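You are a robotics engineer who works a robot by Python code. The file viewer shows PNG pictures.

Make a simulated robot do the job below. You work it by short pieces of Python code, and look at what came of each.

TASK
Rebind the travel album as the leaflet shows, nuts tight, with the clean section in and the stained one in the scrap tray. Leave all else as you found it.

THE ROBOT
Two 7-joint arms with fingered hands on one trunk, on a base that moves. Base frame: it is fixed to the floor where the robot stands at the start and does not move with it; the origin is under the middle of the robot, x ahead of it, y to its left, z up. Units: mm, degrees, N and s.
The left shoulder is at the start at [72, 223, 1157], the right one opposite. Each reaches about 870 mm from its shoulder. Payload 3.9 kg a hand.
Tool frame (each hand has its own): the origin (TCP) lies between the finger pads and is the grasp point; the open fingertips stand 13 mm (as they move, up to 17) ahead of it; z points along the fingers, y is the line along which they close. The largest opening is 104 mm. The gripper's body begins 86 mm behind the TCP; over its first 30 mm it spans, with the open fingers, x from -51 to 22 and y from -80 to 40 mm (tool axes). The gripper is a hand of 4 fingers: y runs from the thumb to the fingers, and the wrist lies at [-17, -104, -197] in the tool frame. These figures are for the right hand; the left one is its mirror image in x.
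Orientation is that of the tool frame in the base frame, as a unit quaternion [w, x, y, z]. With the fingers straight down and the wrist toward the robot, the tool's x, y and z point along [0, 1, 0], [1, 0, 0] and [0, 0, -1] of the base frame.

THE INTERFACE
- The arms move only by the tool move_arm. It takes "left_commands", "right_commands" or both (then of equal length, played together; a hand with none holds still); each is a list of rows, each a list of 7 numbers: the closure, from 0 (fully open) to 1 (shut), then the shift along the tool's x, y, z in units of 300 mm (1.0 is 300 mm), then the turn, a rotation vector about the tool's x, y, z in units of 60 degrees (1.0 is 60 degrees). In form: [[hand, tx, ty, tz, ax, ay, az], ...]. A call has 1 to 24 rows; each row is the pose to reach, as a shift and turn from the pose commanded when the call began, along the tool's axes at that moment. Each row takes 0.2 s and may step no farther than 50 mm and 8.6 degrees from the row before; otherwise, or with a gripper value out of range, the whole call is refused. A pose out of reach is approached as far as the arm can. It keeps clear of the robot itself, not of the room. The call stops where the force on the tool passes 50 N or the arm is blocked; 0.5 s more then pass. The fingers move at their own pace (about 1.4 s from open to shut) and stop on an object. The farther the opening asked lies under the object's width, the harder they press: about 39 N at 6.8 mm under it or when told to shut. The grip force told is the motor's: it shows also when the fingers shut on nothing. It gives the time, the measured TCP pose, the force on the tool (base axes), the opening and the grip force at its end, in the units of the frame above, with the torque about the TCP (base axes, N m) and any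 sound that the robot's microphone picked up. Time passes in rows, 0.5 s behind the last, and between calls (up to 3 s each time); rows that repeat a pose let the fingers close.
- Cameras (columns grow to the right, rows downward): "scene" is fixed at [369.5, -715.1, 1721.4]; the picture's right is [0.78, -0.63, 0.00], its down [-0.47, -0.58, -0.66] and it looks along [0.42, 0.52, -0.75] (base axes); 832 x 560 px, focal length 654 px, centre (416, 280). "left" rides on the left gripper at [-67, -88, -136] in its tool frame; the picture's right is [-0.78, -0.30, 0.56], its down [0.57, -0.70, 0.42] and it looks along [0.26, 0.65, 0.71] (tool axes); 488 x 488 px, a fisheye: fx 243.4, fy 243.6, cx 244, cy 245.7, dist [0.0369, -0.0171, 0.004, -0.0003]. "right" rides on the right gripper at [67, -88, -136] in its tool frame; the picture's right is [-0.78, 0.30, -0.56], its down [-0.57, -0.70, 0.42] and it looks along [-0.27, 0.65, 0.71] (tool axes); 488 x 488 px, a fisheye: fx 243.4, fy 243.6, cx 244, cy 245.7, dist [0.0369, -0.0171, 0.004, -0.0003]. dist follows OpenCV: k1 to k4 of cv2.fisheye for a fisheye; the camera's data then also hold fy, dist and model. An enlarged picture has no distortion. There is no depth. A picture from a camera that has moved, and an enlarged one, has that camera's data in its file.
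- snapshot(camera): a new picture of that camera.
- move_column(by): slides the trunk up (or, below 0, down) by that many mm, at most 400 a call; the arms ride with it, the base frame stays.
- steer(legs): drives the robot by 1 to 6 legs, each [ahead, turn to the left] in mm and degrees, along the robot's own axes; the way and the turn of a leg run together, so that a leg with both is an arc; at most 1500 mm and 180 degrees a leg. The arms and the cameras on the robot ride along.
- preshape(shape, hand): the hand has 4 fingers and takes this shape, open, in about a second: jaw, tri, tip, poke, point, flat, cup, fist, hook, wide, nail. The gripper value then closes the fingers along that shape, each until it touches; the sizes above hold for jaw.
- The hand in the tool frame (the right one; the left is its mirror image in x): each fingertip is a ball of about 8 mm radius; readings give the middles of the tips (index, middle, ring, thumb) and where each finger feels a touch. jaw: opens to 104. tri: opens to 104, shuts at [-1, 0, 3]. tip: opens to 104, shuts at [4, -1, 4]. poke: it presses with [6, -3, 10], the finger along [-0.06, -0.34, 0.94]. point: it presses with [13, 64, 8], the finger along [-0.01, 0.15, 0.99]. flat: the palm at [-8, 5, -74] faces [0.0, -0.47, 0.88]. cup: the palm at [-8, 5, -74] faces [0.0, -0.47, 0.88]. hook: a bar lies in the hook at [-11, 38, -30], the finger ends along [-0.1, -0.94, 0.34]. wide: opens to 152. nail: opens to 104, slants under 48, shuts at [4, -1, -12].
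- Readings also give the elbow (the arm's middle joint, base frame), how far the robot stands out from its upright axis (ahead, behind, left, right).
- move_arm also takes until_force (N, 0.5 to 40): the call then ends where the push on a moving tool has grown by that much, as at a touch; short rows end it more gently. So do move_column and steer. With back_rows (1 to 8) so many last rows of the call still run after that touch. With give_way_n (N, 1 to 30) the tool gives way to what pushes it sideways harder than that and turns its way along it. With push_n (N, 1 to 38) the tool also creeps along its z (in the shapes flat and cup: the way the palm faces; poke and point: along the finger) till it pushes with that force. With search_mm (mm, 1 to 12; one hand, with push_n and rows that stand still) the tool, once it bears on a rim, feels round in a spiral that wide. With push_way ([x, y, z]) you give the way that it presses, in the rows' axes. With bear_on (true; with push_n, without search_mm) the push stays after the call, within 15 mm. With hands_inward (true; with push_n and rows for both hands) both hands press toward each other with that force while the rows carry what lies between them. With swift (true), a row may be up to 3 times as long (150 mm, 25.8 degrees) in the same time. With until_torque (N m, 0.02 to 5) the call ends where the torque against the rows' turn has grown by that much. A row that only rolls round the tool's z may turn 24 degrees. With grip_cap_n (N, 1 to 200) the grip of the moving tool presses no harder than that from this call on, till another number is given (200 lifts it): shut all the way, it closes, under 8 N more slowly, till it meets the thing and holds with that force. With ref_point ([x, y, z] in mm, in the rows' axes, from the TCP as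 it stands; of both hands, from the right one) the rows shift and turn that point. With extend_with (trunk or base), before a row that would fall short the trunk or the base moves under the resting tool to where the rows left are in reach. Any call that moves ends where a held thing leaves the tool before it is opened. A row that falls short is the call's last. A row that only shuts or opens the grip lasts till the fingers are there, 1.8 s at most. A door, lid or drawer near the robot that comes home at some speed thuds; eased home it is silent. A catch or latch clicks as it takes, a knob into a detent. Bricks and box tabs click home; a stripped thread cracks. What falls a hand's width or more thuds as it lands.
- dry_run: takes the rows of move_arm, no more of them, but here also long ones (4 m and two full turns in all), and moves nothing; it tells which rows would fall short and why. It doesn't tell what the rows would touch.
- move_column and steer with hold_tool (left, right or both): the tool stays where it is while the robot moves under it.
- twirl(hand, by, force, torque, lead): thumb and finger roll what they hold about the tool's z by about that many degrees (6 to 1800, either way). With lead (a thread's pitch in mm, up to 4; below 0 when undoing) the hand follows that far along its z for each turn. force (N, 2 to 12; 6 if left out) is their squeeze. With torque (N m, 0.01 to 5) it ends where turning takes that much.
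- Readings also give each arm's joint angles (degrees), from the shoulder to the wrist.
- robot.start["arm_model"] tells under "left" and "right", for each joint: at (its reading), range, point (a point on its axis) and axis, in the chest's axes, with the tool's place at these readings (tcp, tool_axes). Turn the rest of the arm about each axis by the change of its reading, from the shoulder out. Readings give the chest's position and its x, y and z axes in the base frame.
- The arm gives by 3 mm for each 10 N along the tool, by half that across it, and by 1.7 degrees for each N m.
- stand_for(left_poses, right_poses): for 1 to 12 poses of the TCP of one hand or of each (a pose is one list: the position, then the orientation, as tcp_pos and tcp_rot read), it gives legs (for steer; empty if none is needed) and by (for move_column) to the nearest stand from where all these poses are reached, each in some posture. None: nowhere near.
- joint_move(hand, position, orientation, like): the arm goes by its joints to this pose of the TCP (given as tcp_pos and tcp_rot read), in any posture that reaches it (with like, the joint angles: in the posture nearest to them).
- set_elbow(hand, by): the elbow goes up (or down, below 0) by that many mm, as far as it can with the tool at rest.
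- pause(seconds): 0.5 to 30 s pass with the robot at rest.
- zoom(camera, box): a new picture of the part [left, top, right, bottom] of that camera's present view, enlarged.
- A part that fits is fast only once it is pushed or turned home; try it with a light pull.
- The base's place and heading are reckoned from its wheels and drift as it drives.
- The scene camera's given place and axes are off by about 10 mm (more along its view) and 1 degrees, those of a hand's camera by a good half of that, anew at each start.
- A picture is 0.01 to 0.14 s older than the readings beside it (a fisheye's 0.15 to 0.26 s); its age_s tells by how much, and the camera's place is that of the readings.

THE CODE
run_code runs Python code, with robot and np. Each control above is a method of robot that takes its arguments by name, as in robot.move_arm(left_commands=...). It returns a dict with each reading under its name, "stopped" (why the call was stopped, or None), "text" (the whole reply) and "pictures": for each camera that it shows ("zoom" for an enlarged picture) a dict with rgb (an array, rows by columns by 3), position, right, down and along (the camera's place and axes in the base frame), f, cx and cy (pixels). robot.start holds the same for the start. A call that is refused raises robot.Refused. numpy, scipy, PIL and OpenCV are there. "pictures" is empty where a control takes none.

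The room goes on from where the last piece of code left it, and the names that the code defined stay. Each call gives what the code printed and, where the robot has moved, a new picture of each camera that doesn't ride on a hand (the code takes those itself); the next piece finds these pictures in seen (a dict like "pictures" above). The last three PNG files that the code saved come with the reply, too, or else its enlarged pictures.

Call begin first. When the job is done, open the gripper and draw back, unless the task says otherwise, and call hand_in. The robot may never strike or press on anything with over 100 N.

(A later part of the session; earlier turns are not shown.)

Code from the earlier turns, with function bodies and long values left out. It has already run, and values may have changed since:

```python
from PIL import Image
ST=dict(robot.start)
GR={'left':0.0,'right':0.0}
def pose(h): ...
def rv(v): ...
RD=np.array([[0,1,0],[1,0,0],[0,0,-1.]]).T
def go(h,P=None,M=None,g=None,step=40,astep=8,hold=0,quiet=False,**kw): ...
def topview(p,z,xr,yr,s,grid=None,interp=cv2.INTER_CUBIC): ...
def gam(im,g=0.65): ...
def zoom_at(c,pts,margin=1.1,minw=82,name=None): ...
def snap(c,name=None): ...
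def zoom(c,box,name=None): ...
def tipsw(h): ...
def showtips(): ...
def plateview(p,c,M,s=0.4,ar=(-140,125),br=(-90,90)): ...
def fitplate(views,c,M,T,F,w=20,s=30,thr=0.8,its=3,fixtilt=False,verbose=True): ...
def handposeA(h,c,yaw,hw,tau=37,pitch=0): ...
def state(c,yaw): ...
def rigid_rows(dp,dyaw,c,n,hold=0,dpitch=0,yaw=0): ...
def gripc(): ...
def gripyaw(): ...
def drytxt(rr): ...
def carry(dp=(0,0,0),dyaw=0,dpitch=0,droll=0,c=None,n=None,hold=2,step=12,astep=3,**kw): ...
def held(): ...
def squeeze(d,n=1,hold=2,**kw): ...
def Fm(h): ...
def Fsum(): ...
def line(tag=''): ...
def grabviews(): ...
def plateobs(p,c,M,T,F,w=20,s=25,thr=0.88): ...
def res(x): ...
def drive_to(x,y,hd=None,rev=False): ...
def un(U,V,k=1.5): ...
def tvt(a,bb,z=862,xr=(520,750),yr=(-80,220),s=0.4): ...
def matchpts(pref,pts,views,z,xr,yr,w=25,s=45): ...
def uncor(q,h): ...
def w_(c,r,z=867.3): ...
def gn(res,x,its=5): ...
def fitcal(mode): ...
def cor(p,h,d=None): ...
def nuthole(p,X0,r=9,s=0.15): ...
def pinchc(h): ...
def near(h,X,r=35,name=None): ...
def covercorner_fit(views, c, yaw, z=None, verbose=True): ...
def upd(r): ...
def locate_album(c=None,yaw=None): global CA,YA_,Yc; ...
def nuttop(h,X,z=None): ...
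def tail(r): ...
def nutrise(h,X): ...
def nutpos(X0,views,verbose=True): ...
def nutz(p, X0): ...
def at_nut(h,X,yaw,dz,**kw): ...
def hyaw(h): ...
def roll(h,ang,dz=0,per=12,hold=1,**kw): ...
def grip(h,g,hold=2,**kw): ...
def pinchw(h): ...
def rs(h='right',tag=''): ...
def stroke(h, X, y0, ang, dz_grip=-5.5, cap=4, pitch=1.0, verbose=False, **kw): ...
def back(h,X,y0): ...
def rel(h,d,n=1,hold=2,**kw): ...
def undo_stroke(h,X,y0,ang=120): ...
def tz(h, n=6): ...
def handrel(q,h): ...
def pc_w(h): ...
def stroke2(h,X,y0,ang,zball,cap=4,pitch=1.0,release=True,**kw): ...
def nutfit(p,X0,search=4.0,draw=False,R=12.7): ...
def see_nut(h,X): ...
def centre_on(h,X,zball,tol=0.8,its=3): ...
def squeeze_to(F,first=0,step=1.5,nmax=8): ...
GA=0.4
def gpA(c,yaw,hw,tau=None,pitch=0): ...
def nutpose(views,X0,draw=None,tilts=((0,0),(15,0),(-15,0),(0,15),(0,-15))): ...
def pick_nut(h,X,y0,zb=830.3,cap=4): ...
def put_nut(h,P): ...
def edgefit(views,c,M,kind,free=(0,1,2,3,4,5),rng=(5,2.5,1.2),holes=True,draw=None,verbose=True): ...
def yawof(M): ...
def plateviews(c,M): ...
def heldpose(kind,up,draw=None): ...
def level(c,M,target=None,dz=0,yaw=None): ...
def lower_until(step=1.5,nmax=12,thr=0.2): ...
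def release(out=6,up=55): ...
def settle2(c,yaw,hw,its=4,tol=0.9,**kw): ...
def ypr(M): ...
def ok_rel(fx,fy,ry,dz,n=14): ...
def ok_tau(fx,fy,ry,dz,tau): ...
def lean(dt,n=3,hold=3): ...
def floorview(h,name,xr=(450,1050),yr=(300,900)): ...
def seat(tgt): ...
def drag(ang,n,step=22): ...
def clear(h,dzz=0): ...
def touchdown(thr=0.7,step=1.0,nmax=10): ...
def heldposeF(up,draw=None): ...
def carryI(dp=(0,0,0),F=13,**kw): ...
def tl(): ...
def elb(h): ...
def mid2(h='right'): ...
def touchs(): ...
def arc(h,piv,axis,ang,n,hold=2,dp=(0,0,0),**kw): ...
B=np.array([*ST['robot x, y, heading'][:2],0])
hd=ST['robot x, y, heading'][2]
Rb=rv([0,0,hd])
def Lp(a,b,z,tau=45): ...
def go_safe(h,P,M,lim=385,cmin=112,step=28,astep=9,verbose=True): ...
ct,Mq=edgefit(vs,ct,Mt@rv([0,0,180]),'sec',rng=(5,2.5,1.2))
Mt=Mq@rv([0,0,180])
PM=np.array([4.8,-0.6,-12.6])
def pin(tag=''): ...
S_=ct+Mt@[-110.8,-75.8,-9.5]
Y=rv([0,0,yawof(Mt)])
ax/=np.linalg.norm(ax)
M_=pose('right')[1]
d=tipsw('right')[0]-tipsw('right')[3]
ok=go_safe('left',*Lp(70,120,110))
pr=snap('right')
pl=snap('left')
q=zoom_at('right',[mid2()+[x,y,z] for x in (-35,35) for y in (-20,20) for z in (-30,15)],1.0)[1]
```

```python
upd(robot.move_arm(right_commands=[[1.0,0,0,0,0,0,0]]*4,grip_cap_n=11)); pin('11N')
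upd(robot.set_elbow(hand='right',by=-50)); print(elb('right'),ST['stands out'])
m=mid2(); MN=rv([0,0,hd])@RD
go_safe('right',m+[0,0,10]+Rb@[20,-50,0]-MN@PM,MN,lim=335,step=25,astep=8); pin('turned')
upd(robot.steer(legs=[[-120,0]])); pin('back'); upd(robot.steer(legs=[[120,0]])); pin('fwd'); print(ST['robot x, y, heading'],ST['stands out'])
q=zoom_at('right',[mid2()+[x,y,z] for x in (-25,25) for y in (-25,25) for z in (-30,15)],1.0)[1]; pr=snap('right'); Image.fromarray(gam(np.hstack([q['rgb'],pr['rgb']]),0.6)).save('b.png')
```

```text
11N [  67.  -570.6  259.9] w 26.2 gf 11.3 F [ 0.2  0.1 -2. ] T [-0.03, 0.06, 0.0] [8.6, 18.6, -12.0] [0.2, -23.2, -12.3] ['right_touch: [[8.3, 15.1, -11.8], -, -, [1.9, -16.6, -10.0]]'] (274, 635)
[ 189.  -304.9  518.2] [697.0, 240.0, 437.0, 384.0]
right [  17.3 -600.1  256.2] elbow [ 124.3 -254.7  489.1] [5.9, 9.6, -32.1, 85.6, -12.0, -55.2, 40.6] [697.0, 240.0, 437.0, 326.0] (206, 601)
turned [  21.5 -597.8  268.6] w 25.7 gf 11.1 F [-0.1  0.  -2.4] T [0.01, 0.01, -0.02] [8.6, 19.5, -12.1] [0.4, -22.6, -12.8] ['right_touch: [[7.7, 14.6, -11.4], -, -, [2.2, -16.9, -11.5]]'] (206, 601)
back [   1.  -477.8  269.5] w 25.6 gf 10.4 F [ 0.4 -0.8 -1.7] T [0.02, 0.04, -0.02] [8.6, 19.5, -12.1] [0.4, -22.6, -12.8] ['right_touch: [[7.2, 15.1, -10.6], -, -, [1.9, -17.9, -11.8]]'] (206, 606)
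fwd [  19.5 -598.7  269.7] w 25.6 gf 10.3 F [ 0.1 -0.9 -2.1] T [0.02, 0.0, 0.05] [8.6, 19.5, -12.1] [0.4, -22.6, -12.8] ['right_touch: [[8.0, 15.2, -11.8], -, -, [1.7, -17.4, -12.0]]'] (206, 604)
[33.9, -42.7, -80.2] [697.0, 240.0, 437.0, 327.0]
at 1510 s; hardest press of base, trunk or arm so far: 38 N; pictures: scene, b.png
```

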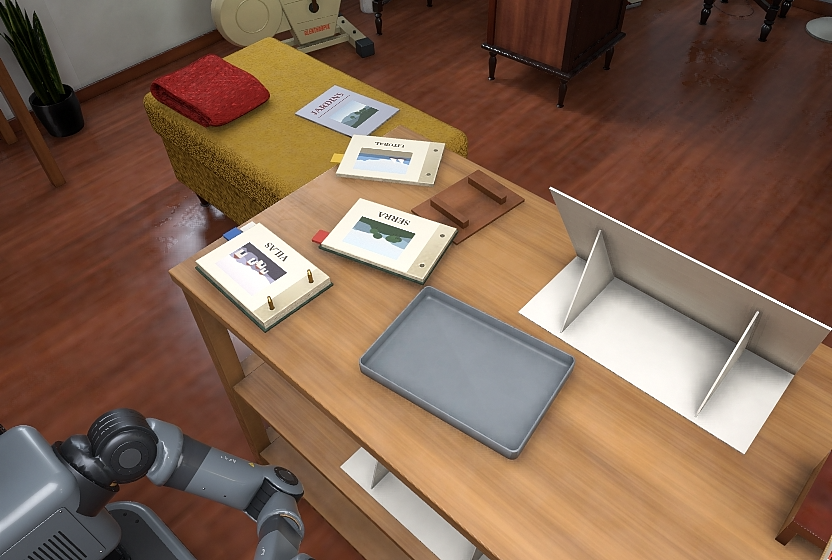

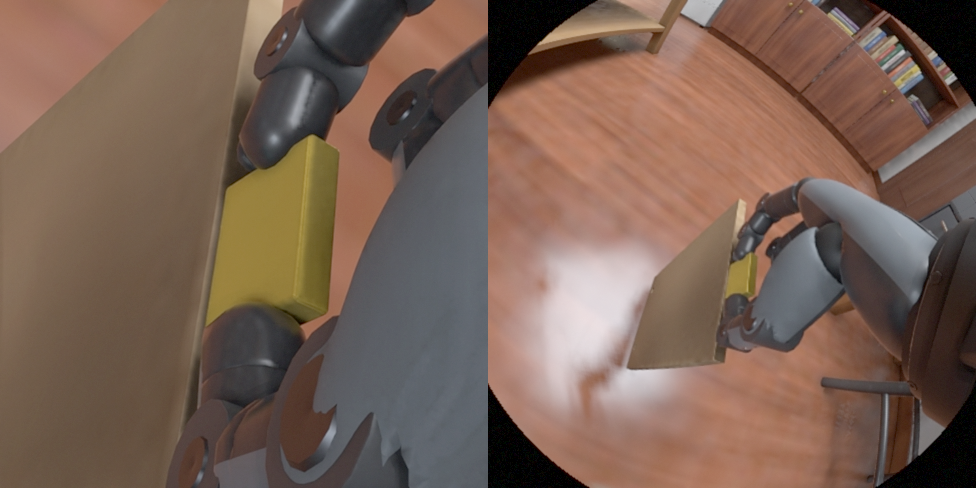

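```python
for d in (220,220,240):
    upd(robot.move_column(by=d)); pin(d)
    if ST['stopped'] or ST['right_grip_width']<23: break
print(ST['chest position'],ST['trunk travel left (down, up)'])
if not ST['stopped']:
    p_,M_=pose('right'); go_safe('right',p_+[0,0,1135-mid2()[2]],M_,lim=335,step=35); pin('high')
pr=snap('right'); pl=snap('left'); Image.fromarray(gam(np.hstack([pl['rgb'],pr['rgb']]),0.7)).save('a.png')
```

```text
220 [  20.8 -598.4  488.2] w 25.6 gf 10.4 F [-0.2  0.2 -1.7] T [-0.01, 0.06, -0.02] [8.6, 19.5, -12.1] [0.4, -22.6, -12.8] ['right_touch: [[7.7, 14.1, -10.8], -, -, [1.8, -16.3, -12.1]]'] (422, 603)
220 [  20.3 -598.   708.3] w 25.6 gf 11.1 F [-0.7  0.1 -2.3] T [0.01, 0.02, 0.01] [8.6, 19.5, -12.1] [0.4, -22.6, -12.8] ['right_touch: [[8.3, 15.4, -10.7], -, -, [1.5, -17.1, -11.9]]'] (640, 603)
240 [  20.6 -598.7  949.6] w 25.6 gf 10.9 F [-0.2  0.6 -2.6] T [-0.01, 0.03, -0.01] [8.6, 19.5, -12.1] [0.4, -22.6, -12.8] ['right_touch: [[7.5, 15.6, -11.1], -, -, [2.4, -17.0, -11.1]]'] (880, 603)
[33.3, -39.2, 1449.5] [-903.0, 37.0]
right [  18.4 -601.3 1122.5] elbow [ 158.3 -275.1 1178.8] [13.1, 13.7, -29.2, 111.9, -2.4, -85.0, 35.7] [697.0, 240.0, 438.0, 341.0] (909, 601)
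high [  22.5 -599.  1135. ] w 25.6 gf 10.8 F [-0.6 -0.7 -1.9] T [0.02, 0.03, -0.04] [8.6, 19.5, -12.1] [0.4, -22.6, -12.8] ['right_touch: [[8.4, 15.2, -11.4], -, -, [2.1, -17.6, -11.7]]'] (909, 601)
at 1524 s; hardest press of base, trunk or arm so far: 38 N; pictures: scene, a.png
```

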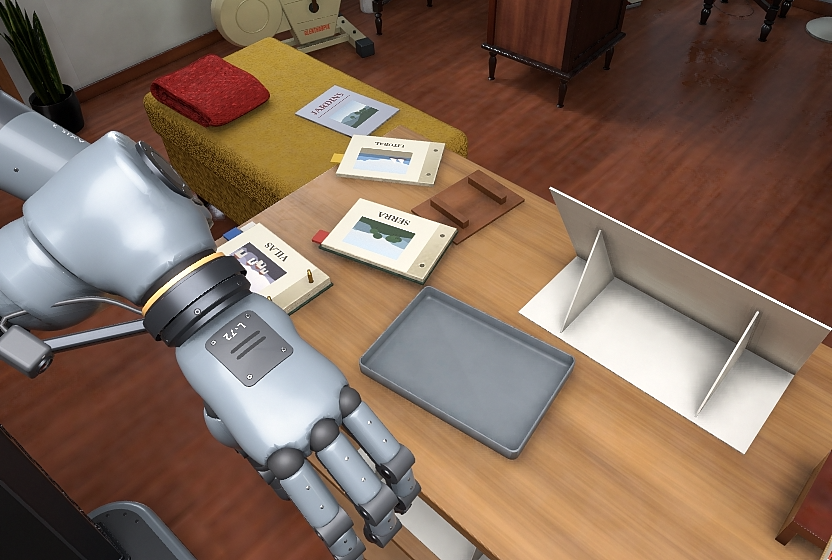

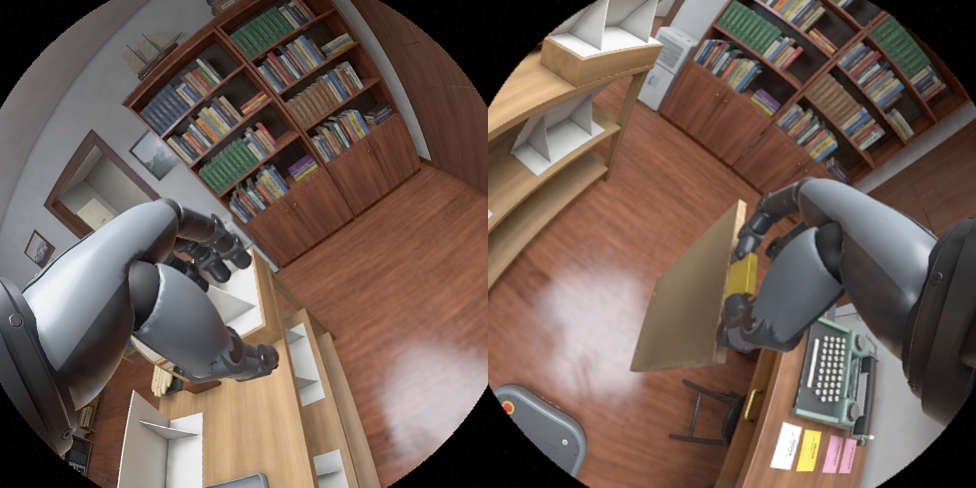

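```python
upd(robot.steer(legs=[[0,float(-50-ST['robot x, y, heading'][2])]])); pin('turn'); print(ST['robot x, y, heading'])
upd(robot.steer(legs=[[300,0]])); pin('fwd'); print(ST['robot x, y, heading'])
if not ST['stopped']:
    upd(robot.steer(legs=[[0,25]])); pin('turn'); print(ST['robot x, y, heading'])
pr=snap('right'); pl=snap('left'); Image.fromarray(gam(np.hstack([pl['rgb'],pr['rgb']]),0.8)).save('a.png')
Image.fromarray(topview(pr,820,(400,1200),(-1000,0),1.25,grid=100)).save('b.png')
```

```text
turn [ 308.9 -526.3 1133.8] w 25.6 gf 11.3 F [ 0.5  0.7 -2. ] T [0.02, 0.0, 0.0] [8.6, 19.5, -12.1] [0.4, -22.6, -12.8] ['right_touch: [[6.7, 15.1, -11.2], -, -, [1.7, -16.8, -12.0]]'] (910, 356)
[30.5, -37.8, -49.7]
fwd [ 505.3 -760.  1133.6] w 25.5 gf 11.3 F [-0.1  0.1 -3.2] T [0.01, 0.0, -0.03] [8.6, 19.5, -12.1] [-0.5, -22.9, -13.2] ['right_touch: [[7.9, 14.6, -9.5], -, -, [0.6, -17.7, -11.5]]'] (908, 191)
[227.5, -268.5, -50.1]
turn [ 685.8 -593.5 1134.1] w 25.4 gf 10.6 F [ 0.   0.2 -2.3] T [0.0, 0.03, -0.02] [8.6, 19.5, -12.1] [2.2, -22.9, -11.5] ['right_touch: [[6.6, 13.7, -10.7], -, -, [1.5, -17.1, -11.7]]'] (909, 15)
[228.7, -272.0, -24.9]
at 1531 s; hardest press of base, trunk or arm so far: 38 N; pictures: scene, a.png, b.png
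```

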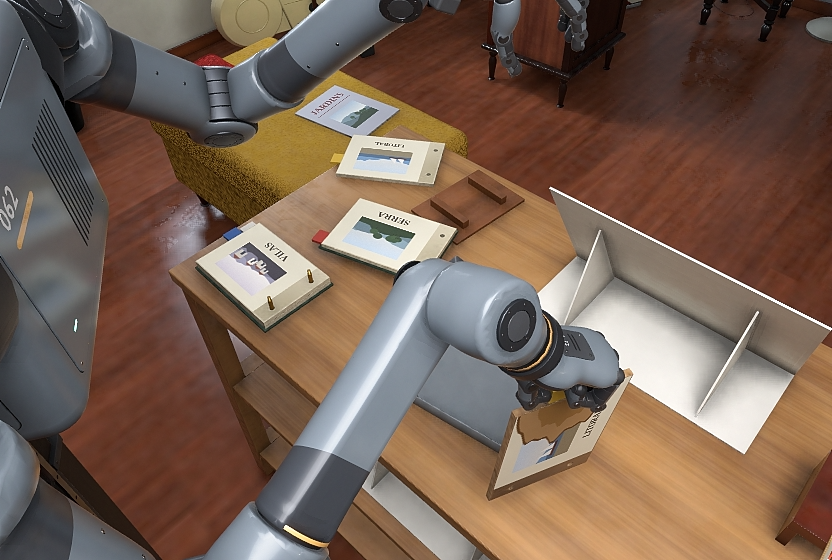

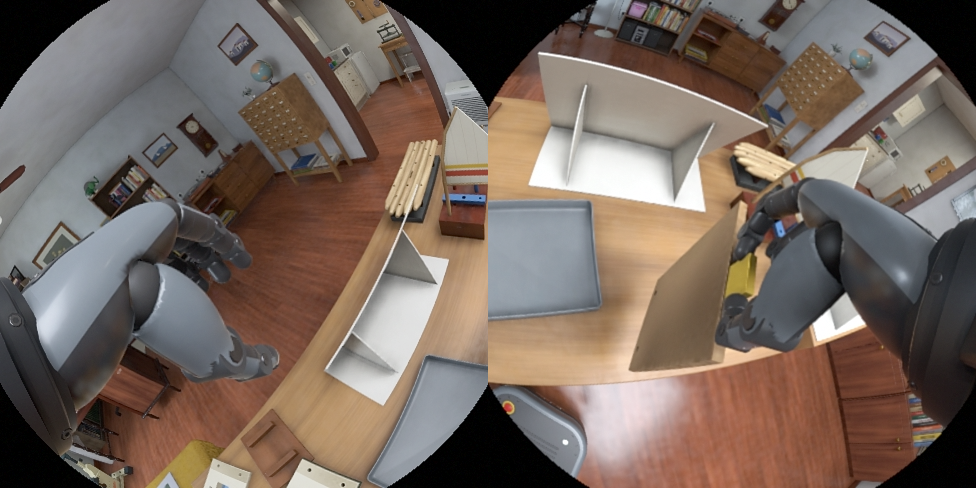

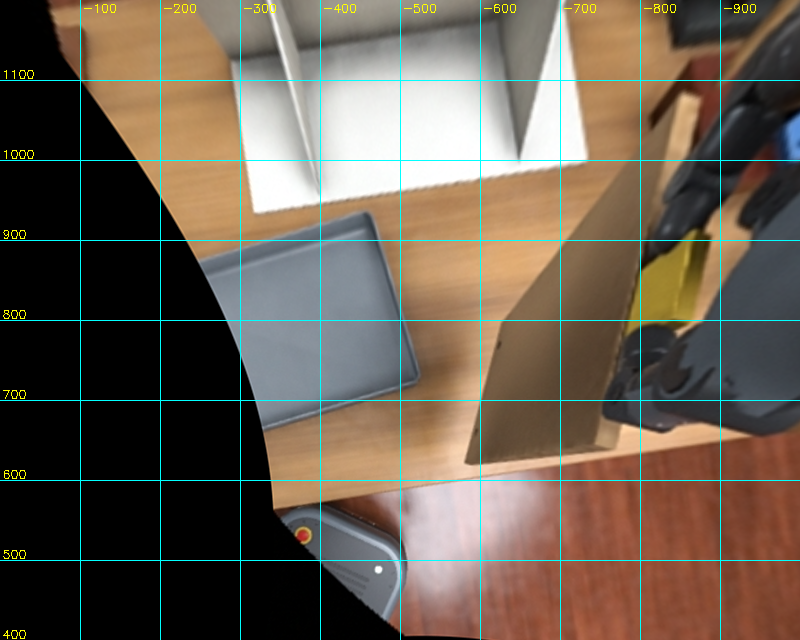

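```python
upd(robot.steer(legs=[[0,float(8-ST['robot x, y, heading'][2])]])); pin('turn'); print(ST['robot x, y, heading'])
B=np.array([*ST['robot x, y, heading'][:2],0]); hd=ST['robot x, y, heading'][2]; Rb=rv([0,0,hd])
go_safe('left',np.array([640,-60,1130.]),rv([0,0,hd-25])@rv([0,15,0])@RD,lim=420)
pr=snap('right'); pl=snap('left'); Image.fromarray(gam(np.hstack([pl['rgb'],pr['rgb']]),0.8)).save('a.png')
Image.fromarray(np.hstack([topview(q,838,(600,1000),(-560,-100),0.8,grid=50) for q in (pl,pr)])).save('b.png')
```

```text
turn [ 788.8 -291.6 1134.3] w 25.5 gf 11.4 F [-0.1  0.1 -2.5] T [0.01, 0.04, -0.01] [8.6, 19.5, -12.1] [-0.3, -23.5, -13.1] ['right_touch: [[7.1, 14.4, -10.0], -, -, [2.4, -16.8, -10.8]]'] (909, 0)
[229.0, -270.1, 8.6]
left [ 640.6  -60.6 1130. ] elbow [ 136.3  366.6 1209. ] [7.6, 33.0, -27.6, 131.6, 28.1, -96.1, 21.5] [613.0, 244.0, 443.0, 341.0] (947, 0)
at 1540 s; hardest press of base, trunk or arm so far: 38 N; pictures: scene, a.png, b.png
```

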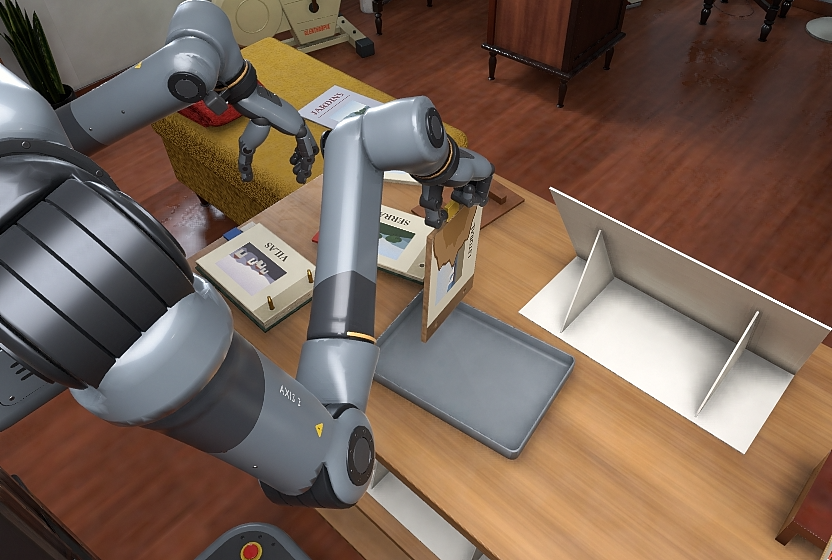

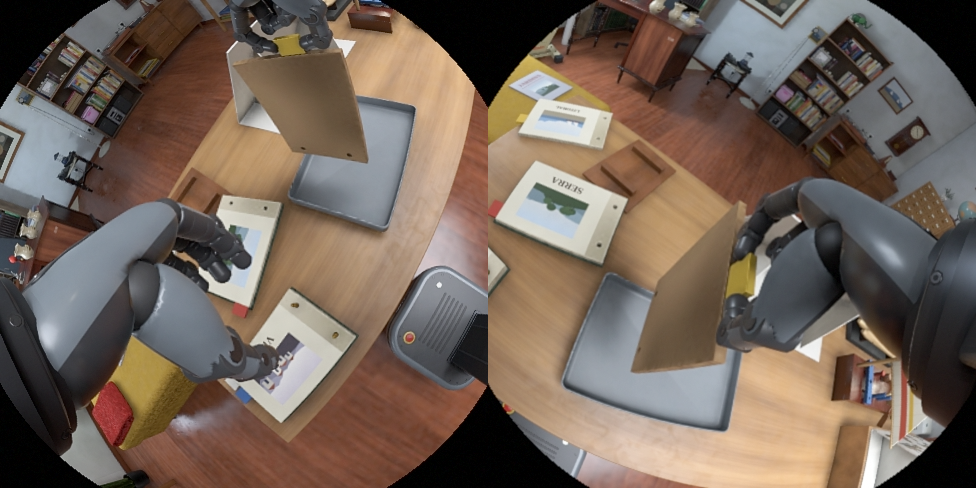

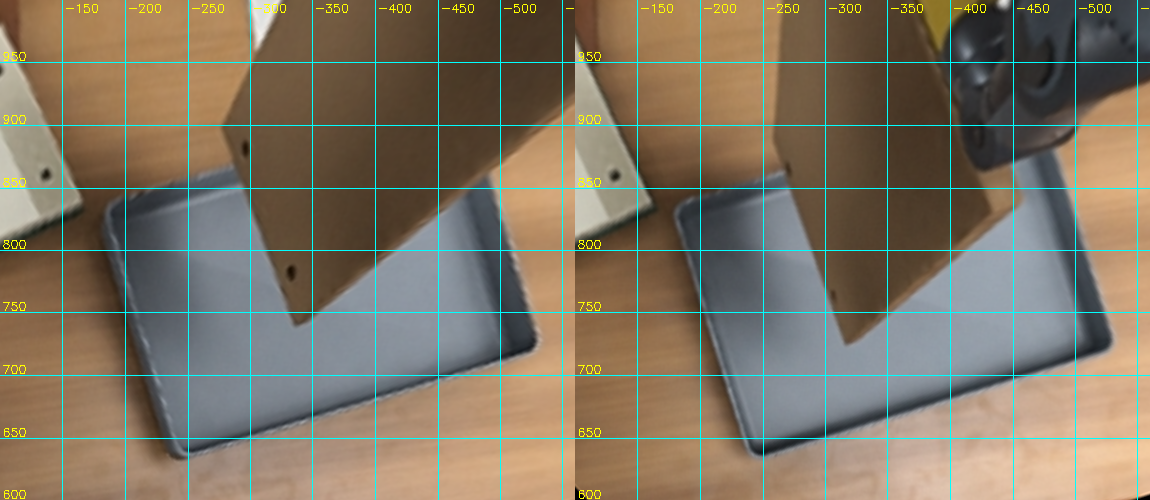

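```python
TR=np.array([778.5,-354.5,0]); YT=rv([0,0,-73.1]); dT=YT[:,0]; nT=YT[:,1]
tl_=tipsw('right')[0]-tipsw('right')[3]; tl_/=np.linalg.norm(tl_); print(tl_,np.degrees(np.arctan2(tl_[1],tl_[0])))
x_=np.array([0,0,-1.]); z_=np.cross([0,0,1],tl_); z_/=np.linalg.norm(z_); Mh=np.array([x_,np.cross(z_,x_),z_]).T
ch=mid2()+123*x_+18.5*tl_+4.75*z_
pts=[ch+Mh@[a,b_,0] for a in (-135,120) for b_ in (-90,90)]
vs=[zoom_at(h,pts,1.0)[1] for h in ('left','right')]
ch,Mh=edgefit(vs,ch,Mh,'sec',draw='a.png',rng=(12,7,4,2,1.2)); print(np.round(Mh,3))
print('corners',ch+Mh@[110.8,75.8,-4.75],ch+Mh@[110.8,-75.8,-4.75],'pinch in plate',(mid2()-ch)@Mh)
```

```text
[ 0.9  0.3 -0. ] 18.320566365365003
sec [ 793.8 -283.2 1010.8] ypr [172.76, 86.59, 63.22] inl 99 / 149 rms 0.23
[[-0.1 -0.9 -0.3]
 [ 0.  -0.3  0.9]
 [-1.   0.1  0. ]]
corners [ 717.5 -312.2  904.1] [ 860.1 -261.5  896. ] pinch in plate [-125.6   14.6   -2.6]
at 1540 s; hardest press of base, trunk or arm so far: 38 N; pictures: a.png
```

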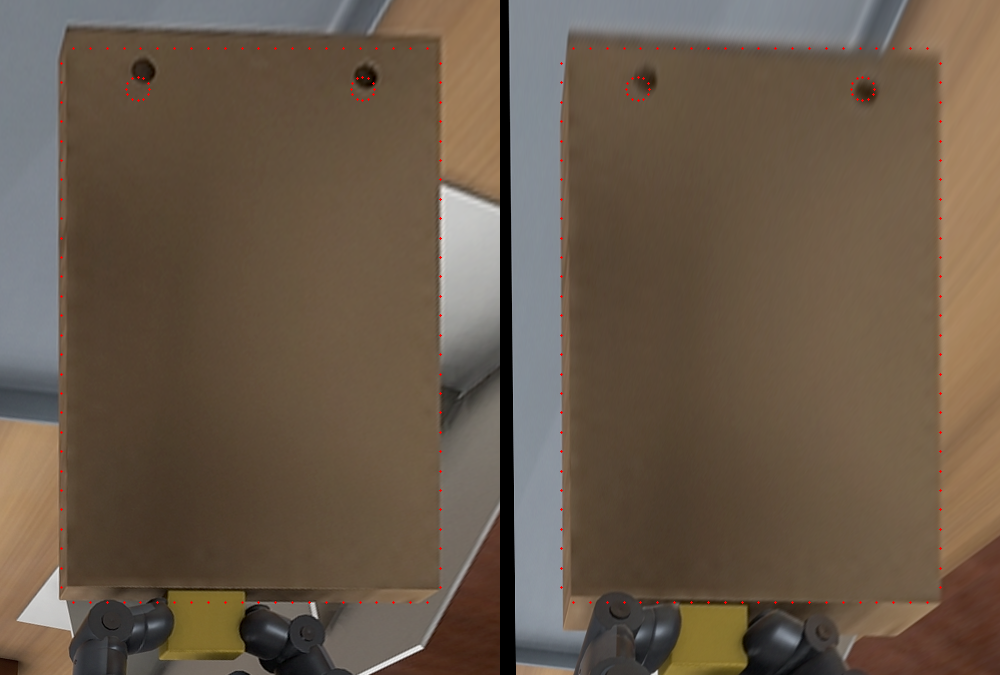

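```python
p_,M_=pose('right'); M2=rv(dT*3.5)@rv([0,0,-2.3])@M_; PM=M_.T@(mid2()-p_)
tgt=TR+130*dT-18.5*nT
go('right',tgt+[0,0,1100]-M2@PM,M2,step=14,astep=2,hold=3,quiet=True); pin('over')
go('right',tgt+[0,0,1085]-M2@PM,M2,step=8,hold=3,quiet=True); pin('low')
pr=snap('right'); q=zoom_at('right',[TR+a*dT+b_*nT+[0,0,z] for a in (60,165) for b_ in (-115,115) for z in (820,880)],1.0)[1]
q2=zoom('scene',[430,300,630,470],'c.png')
Image.fromarray(gam(np.hstack([pr['rgb'],q['rgb']]),0.8)).save('a.png')
```

```text
over [ 799.1 -483.1 1099.4] w 25.6 gf 11.4 F [-0.1 -0.4 -2. ] T [-0.07, 0.0, 0.02] [8.6, 19.5, -12.1] [1.5, -22.7, -13.5] ['right_touch: [[6.8, 15.3, -11.0], -, -, [2.3, -17.4, -11.2]]'] (927, 0)
low [ 797.6 -483.3 1083.1] w 25.6 gf 11.2 F [-0.1  0.  -2.3] T [-0.03, 0.03, 0.02] [8.6, 19.5, -12.1] [1.5, -22.7, -13.5] ['right_touch: [[6.6, 15.1, -9.7], -, -, [2.6, -16.7, -11.8]]'] (924, 0)
at 1545 s; hardest press of base, trunk or arm so far: 38 N; pictures: scene, c.png, a.png
```

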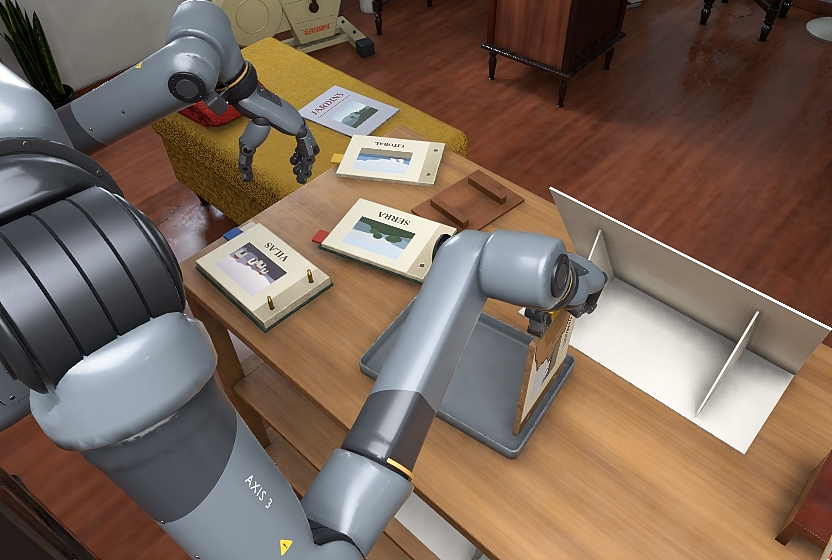

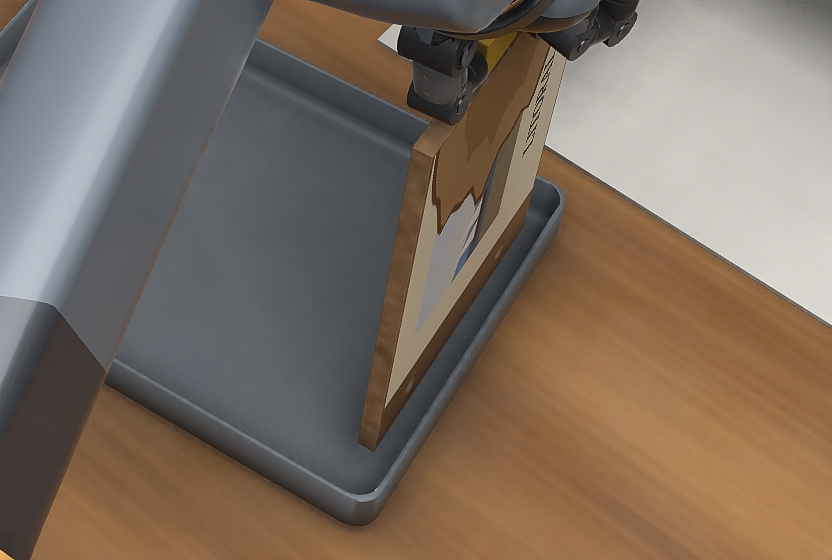

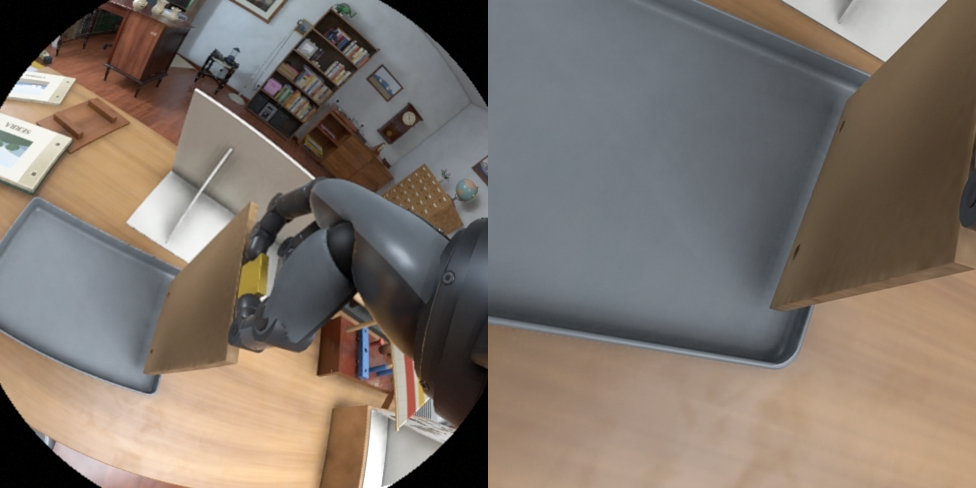

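```python
rel('right',-2*dT+[0,0,-17],n=4,hold=3); pin('a')
for i in range(14):
    rel('right',[0,0,-1.3],hold=4); f=Fm('right'); print(mid2(),f)
    if f[2]>-1.2: break
q2=zoom('scene',[430,300,630,470],'c.png')
```

```text
a [ 796.8 -481.8 1067.5] w 25.6 gf 11.0 F [ 0.   0.1 -2. ] T [-0.04, 0.04, -0.03] [8.6, 19.5, -12.1] [1.5, -22.7, -13.5] ['right_touch: [[6.9, 13.8, -9.8], -, -, [2.5, -17.8, -11.3]]'] (924, 0)
[ 798.1 -483.1 1064.9] [-0.1 -0.  -2.1]
[ 797.  -481.3 1064.9] [ 0.2 -0.1 -1.8]
[ 797.8 -481.2 1062.9] [ 0.3 -0.1 -2.1]
[ 796.4 -482.8 1062.1] [-0.4 -0.  -0.7]
at 1551 s; hardest press of base, trunk or arm so far: 38 N; pictures: scene, c.png
```

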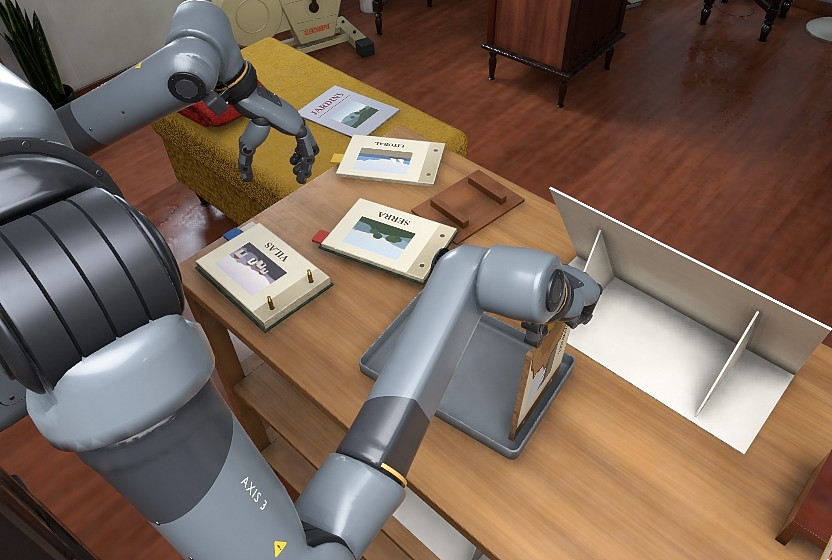

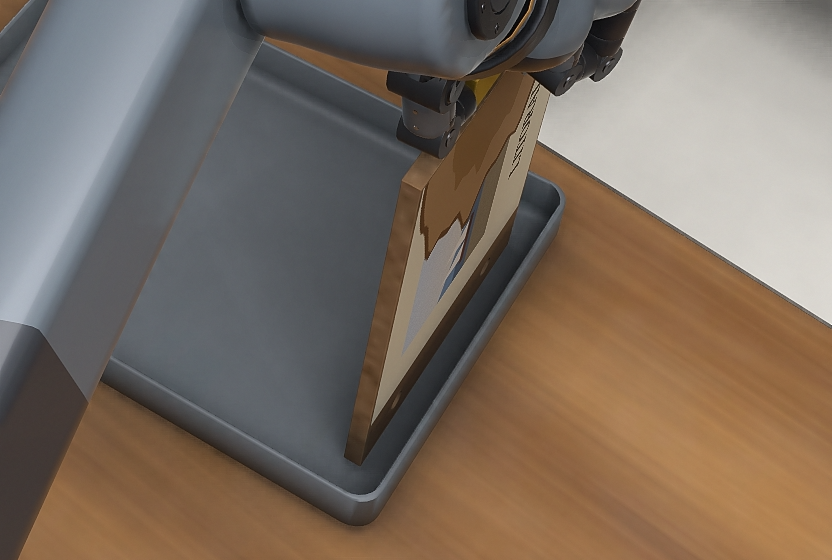

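```python
upd(robot.move_arm(right_commands=[[1.0,0,0,0,0,0,0]]*3,grip_cap_n=8)); pin('8N')
Rr=236.0; ang=0
def tip_to(a2):
    global ang
    n=max(2,int(abs(a2-ang)/2)); p_,M_=pose('right'); rows=[]
    f=lambda a: -dT*Rr*np.sin(np.radians(a))+np.array([0,0,Rr*np.cos(np.radians(a))])
    for i in range(1,n+1):
        d=f(ang+(a2-ang)*i/n)-f(ang); rows.append([1.0]+[float(x) for x in M_.T@d/300]+[0,0,0])
    upd(robot.move_arm(right_commands=rows+[rows[-1]]*3)); ang=a2; pin(a2)
rel('right',[0,0,-0.5],hold=1)
for a in (6,14,24,36):
    tip_to(a)
    if abs(Fm('right')[2])>5 or ST['right_grip_width']<23: break
q2=zoom('scene',[340,260,620,470],'c.png')
q=zoom_at('right',[mid2()+[x,y,z] for x in (-25,25) for y in (-25,25) for z in (-30,15)],1.0)[1]; pl=snap('left'); Image.fromarray(gam(np.hstack([q['rgb'],pl['rgb']]),0.7)).save('b.png')
```

```text
8N [ 796.5 -482.8 1062. ] w 25.7 gf 8.1 F [-0.6 -0.  -1. ] T [-0.02, -0.03, -0.04] [8.6, 19.5, -12.1] [1.5, -22.7, -13.5] ['right_touch: [[7.2, 14.9, -10.2], -, -, [2.0, -18.0, -11.2]]'] (923, 0)
6 [ 790.7 -459.2 1061.2] w 25.8 gf 8.4 F [-0.4  0.   0.7] T [0.01, 0.01, -0.01] [8.6, 19.5, -12.1] [1.5, -22.7, -13.5] ['right_touch: [[7.4, 15.3, -9.2], -, -, [1.5, -16.6, -10.3]]'] (914, 0)
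14 [ 780.1 -426.4 1055.6] w 26.2 gf 8.0 F [0.1 0.7 2.8] T [-0.01, 0.0, -0.01] [8.6, 19.5, -12.1] [1.5, -22.7, -13.5] ['right_touch: [[6.4, 15.4, -10.0], -, -, [1.7, -16.5, -11.5]]'] (909, 0)
24 [ 769.8 -390.1 1041.6] w 26.3 gf 7.6 F [-0.2  1.4  2.4] T [-0.01, -0.01, 0.0] [8.6, 19.5, -12.1] [1.5, -22.7, -13.5] ['right_touch: [[6.9, 15.3, -10.1], -, -, [1.1, -17.1, -10.9]]'] (901, 0)
36 [ 755.  -349.3 1015.3] w 26.0 gf 7.8 F [-0.2  0.2 -0.9] T [-0.02, 0.0, 0.03] [8.6, 19.5, -12.1] [1.5, -22.7, -13.5] ['right_touch: [[6.6, 14.6, -10.9], -, -, [2.0, -17.0, -12.0]]'] (899, 0)
at 1558 s; hardest press of base, trunk or arm so far: 38 N; pictures: scene, c.png, b.png
```

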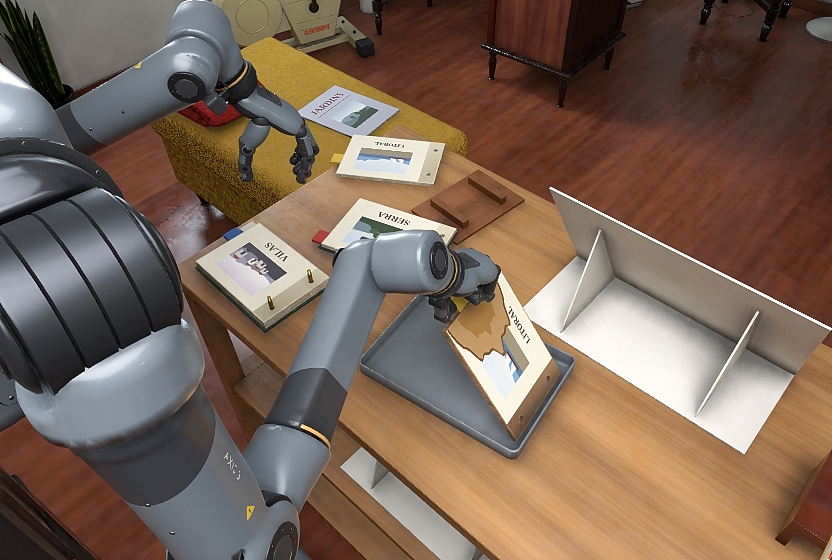

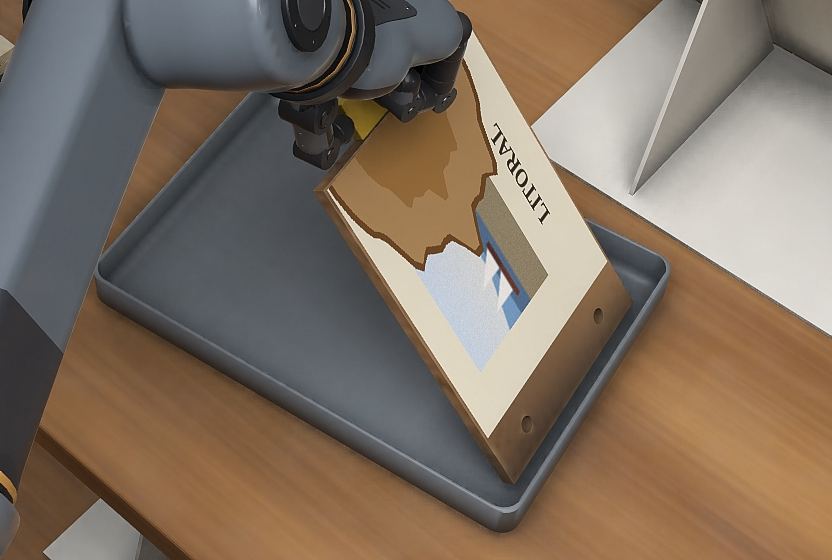

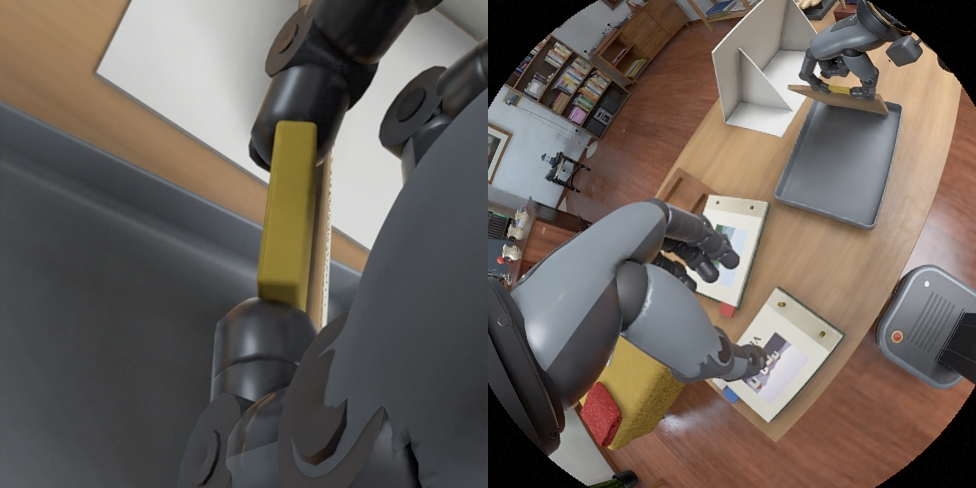

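```python
for a in (50,62,73,82):
    tip_to(a)
    if abs(Fm('right')[2])>5 or ST['right_grip_width']<23: break
q2=zoom('scene',[340,260,620,470],'c.png')
pl=snap('left'); pr=snap('right'); Image.fromarray(gam(np.hstack([pl['rgb'],pr['rgb']]),0.7)).save('b.png')
```

```text
50 [ 743.5 -309.4  976.9] w 26.0 gf 8.3 F [ 0.3  0.4 -0.6] T [-0.01, -0.01, 0.0] [8.6, 19.5, -12.1] [1.5, -22.7, -13.5] ['right_touch: [[7.2, 15.5, -10.0], -, -, [2.0, -16.8, -12.4]]'] (888, 0)
62 [ 735.9 -281.8  936. ] w 26.0 gf 7.9 F [ 0.1 -0.1 -1.2] T [-0.01, -0.01, 0.01] [8.6, 19.5, -12.1] [1.5, -22.7, -13.5] ['right_touch: [[8.0, 14.9, -11.5], -, -, [2.1, -16.6, -12.6]]'] (855, 0)
73 [ 731.5 -266.2  894.5] w 26.0 gf 7.6 F [-0.1  0.2 -0.8] T [-0.02, 0.04, 0.02] [8.6, 19.5, -12.1] [1.5, -22.7, -13.5] ['right_touch: [[8.0, 15.4, -11.5], -, -, [2.2, -16.7, -13.6]]'] (814, 0)
82 [ 730.1 -258.7  858.8] w 26.0 gf 7.7 F [-0.2 -0.  -1.1] T [-0.01, 0.02, -0.02] [8.6, 19.5, -12.1] [1.5, -22.7, -13.5] ['right_touch: [[7.3, 15.0, -11.9], -, -, [2.5, -17.7, -12.8]]'] (779, 0)
at 1566 s; hardest press of base, trunk or arm so far: 38 N; pictures: scene, c.png, b.png
```

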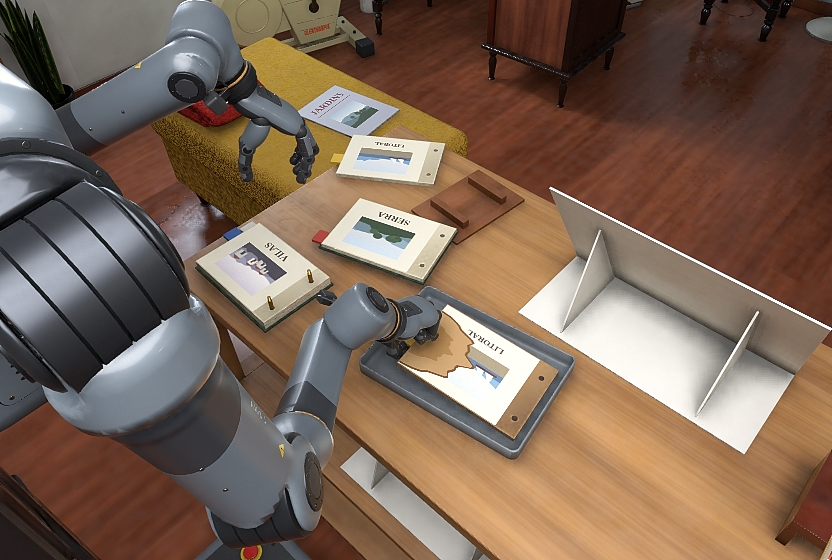

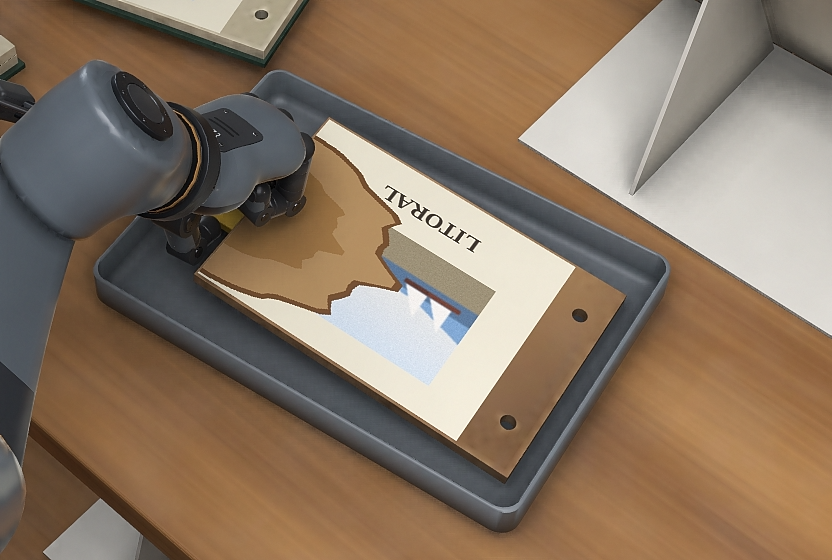

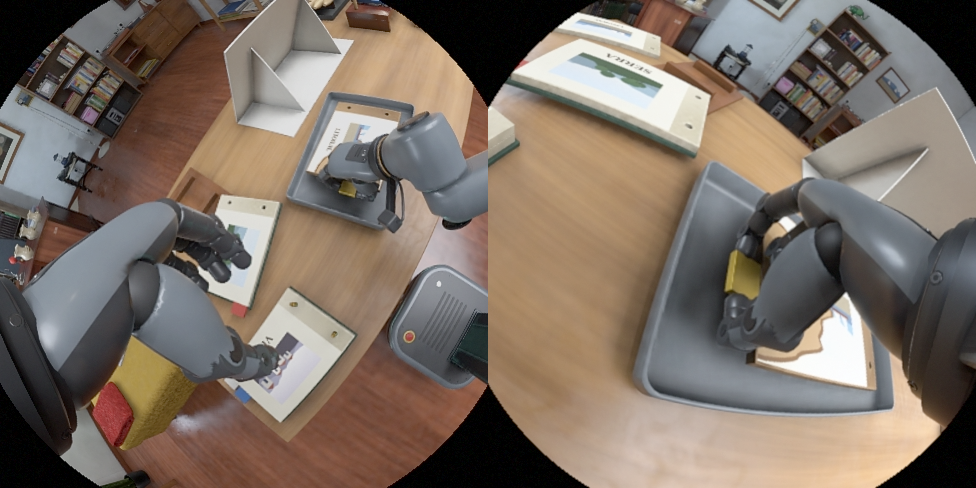

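```python
rel('right',[0,0,-20],n=5,hold=3); pin('a')
for i in range(8):
    rel('right',[0,0,-1.5],hold=4); f=Fm('right'); print(mid2(),f)
    if f[2]>-0.2: break
rel('right',[0,0,0.7],hold=1)
grip('right',0.58); print(ST['right_grip_width'],Fm('right'))
rel('right',[0,0,30],n=4,hold=1); rel('right',[-40,-20,170],n=6,hold=1); print(Fm('right'))
q2=zoom('scene',[340,260,620,470],'c.png')
pl=snap('left'); pr=snap('right'); Image.fromarray(gam(np.hstack([pl['rgb'],pr['rgb']]),0.7)).save('b.png')
```

```text
a [ 728.8 -259.8  838.1] w 26.0 gf 8.4 F [ 0.3 -0.1 -1.2] T [-0.01, 0.02, 0.02] [8.6, 19.5, -12.1] [1.5, -22.7, -13.5] ['right_touch: [[8.2, 15.2, -12.2], -, -, [1.5, -17.4, -12.3]]'] (759, 0)
[ 729.1 -259.3  836.4] [ 0.3 -0.6 -0.9]
[ 728.2 -258.8  835.3] [ 0.2 -0.2 -1.4]
[ 728.3 -258.5  833.2] [-0.3  0.1 -0.1]
44.5 [ 0.2  0.2 -0.3]
[-0.2  1.4  0.3]
at 1576 s; hardest press of base, trunk or arm so far: 38 N; pictures: scene, c.png, b.png
```

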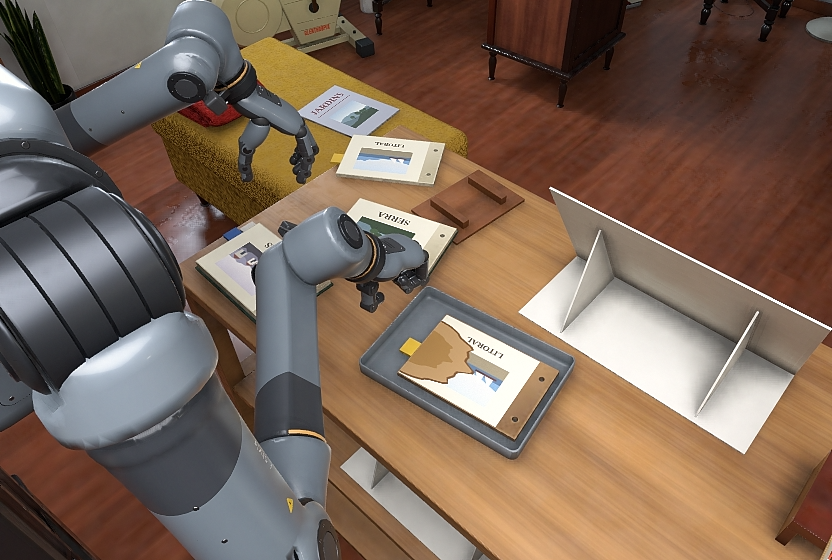

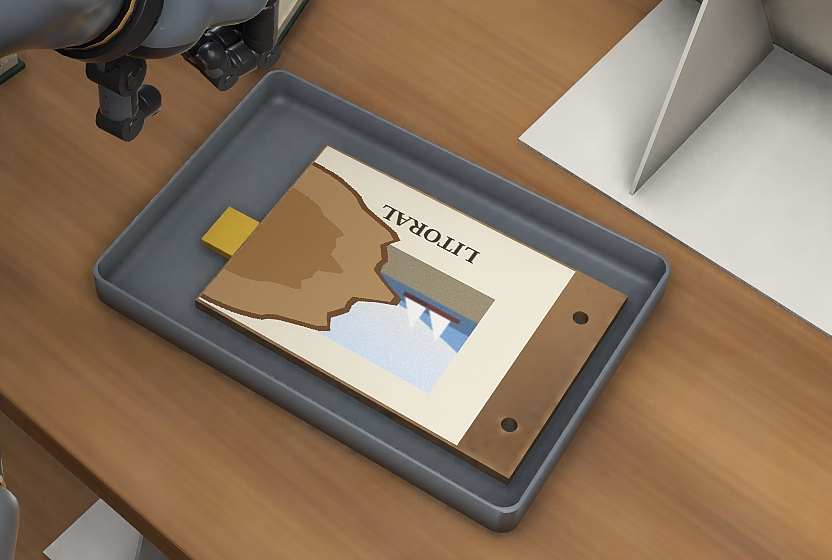

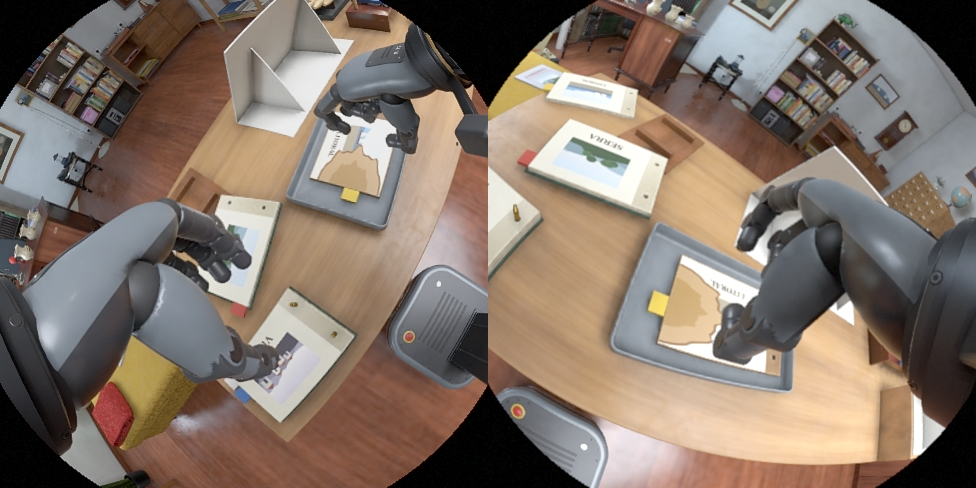

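```python
upd(robot.preshape(shape='jaw',hand='right')); grip('right',GA,grip_cap_n=200); print(GR,ST['right_grip_width'])
g=gpA(B+Rb@[470,0,1020],hd,75.8+15,tau=35)
go_safe('right',g[2]+Rb@[0,-60,0],g[3],lim=450,step=40,astep=16); go_safe('left',g[0],g[1],lim=450,step=40,astep=16); go_safe('right',g[2],g[3],lim=450,step=40,astep=16)
pl=snap('left'); pr=snap('right'); Image.fromarray(gam(np.hstack([pl['rgb'],pr['rgb']]),0.8)).save('b.png')
Image.fromarray(np.hstack([topview(q,843,(450,1150),(-200,350),1.0,grid=50) for q in (pl,pr)])).save('a.png')
```

```text
{'left': 0.4, 'right': 0.4} 63.9
right [ 723.7 -324.5 1045.6] elbow [ 134.  -273.  1169.9] [7.0, 12.5, -26.1, 110.2, 11.1, -108.0, 123.9] [552.0, 244.0, 443.0, 338.0] (900, 0)
left [ 693.9 -129.4 1045.2] elbow [ 160.7  263.6 1173.7] [12.2, 12.2, -34.1, 107.1, 14.1, -108.3, 134.0] [556.0, 244.0, 332.0, 338.0] (904, 0)
right [ 714.8 -266.3 1045.4] elbow [ 159.9 -271.3 1177. ] [12.4, 13.4, -35.0, 107.9, 15.0, -107.6, 134.6] [556.0, 244.0, 331.0, 339.0] (907, 0)
at 1592 s; hardest press of base, trunk or arm so far: 38 N; pictures: scene, b.png, a.png
```

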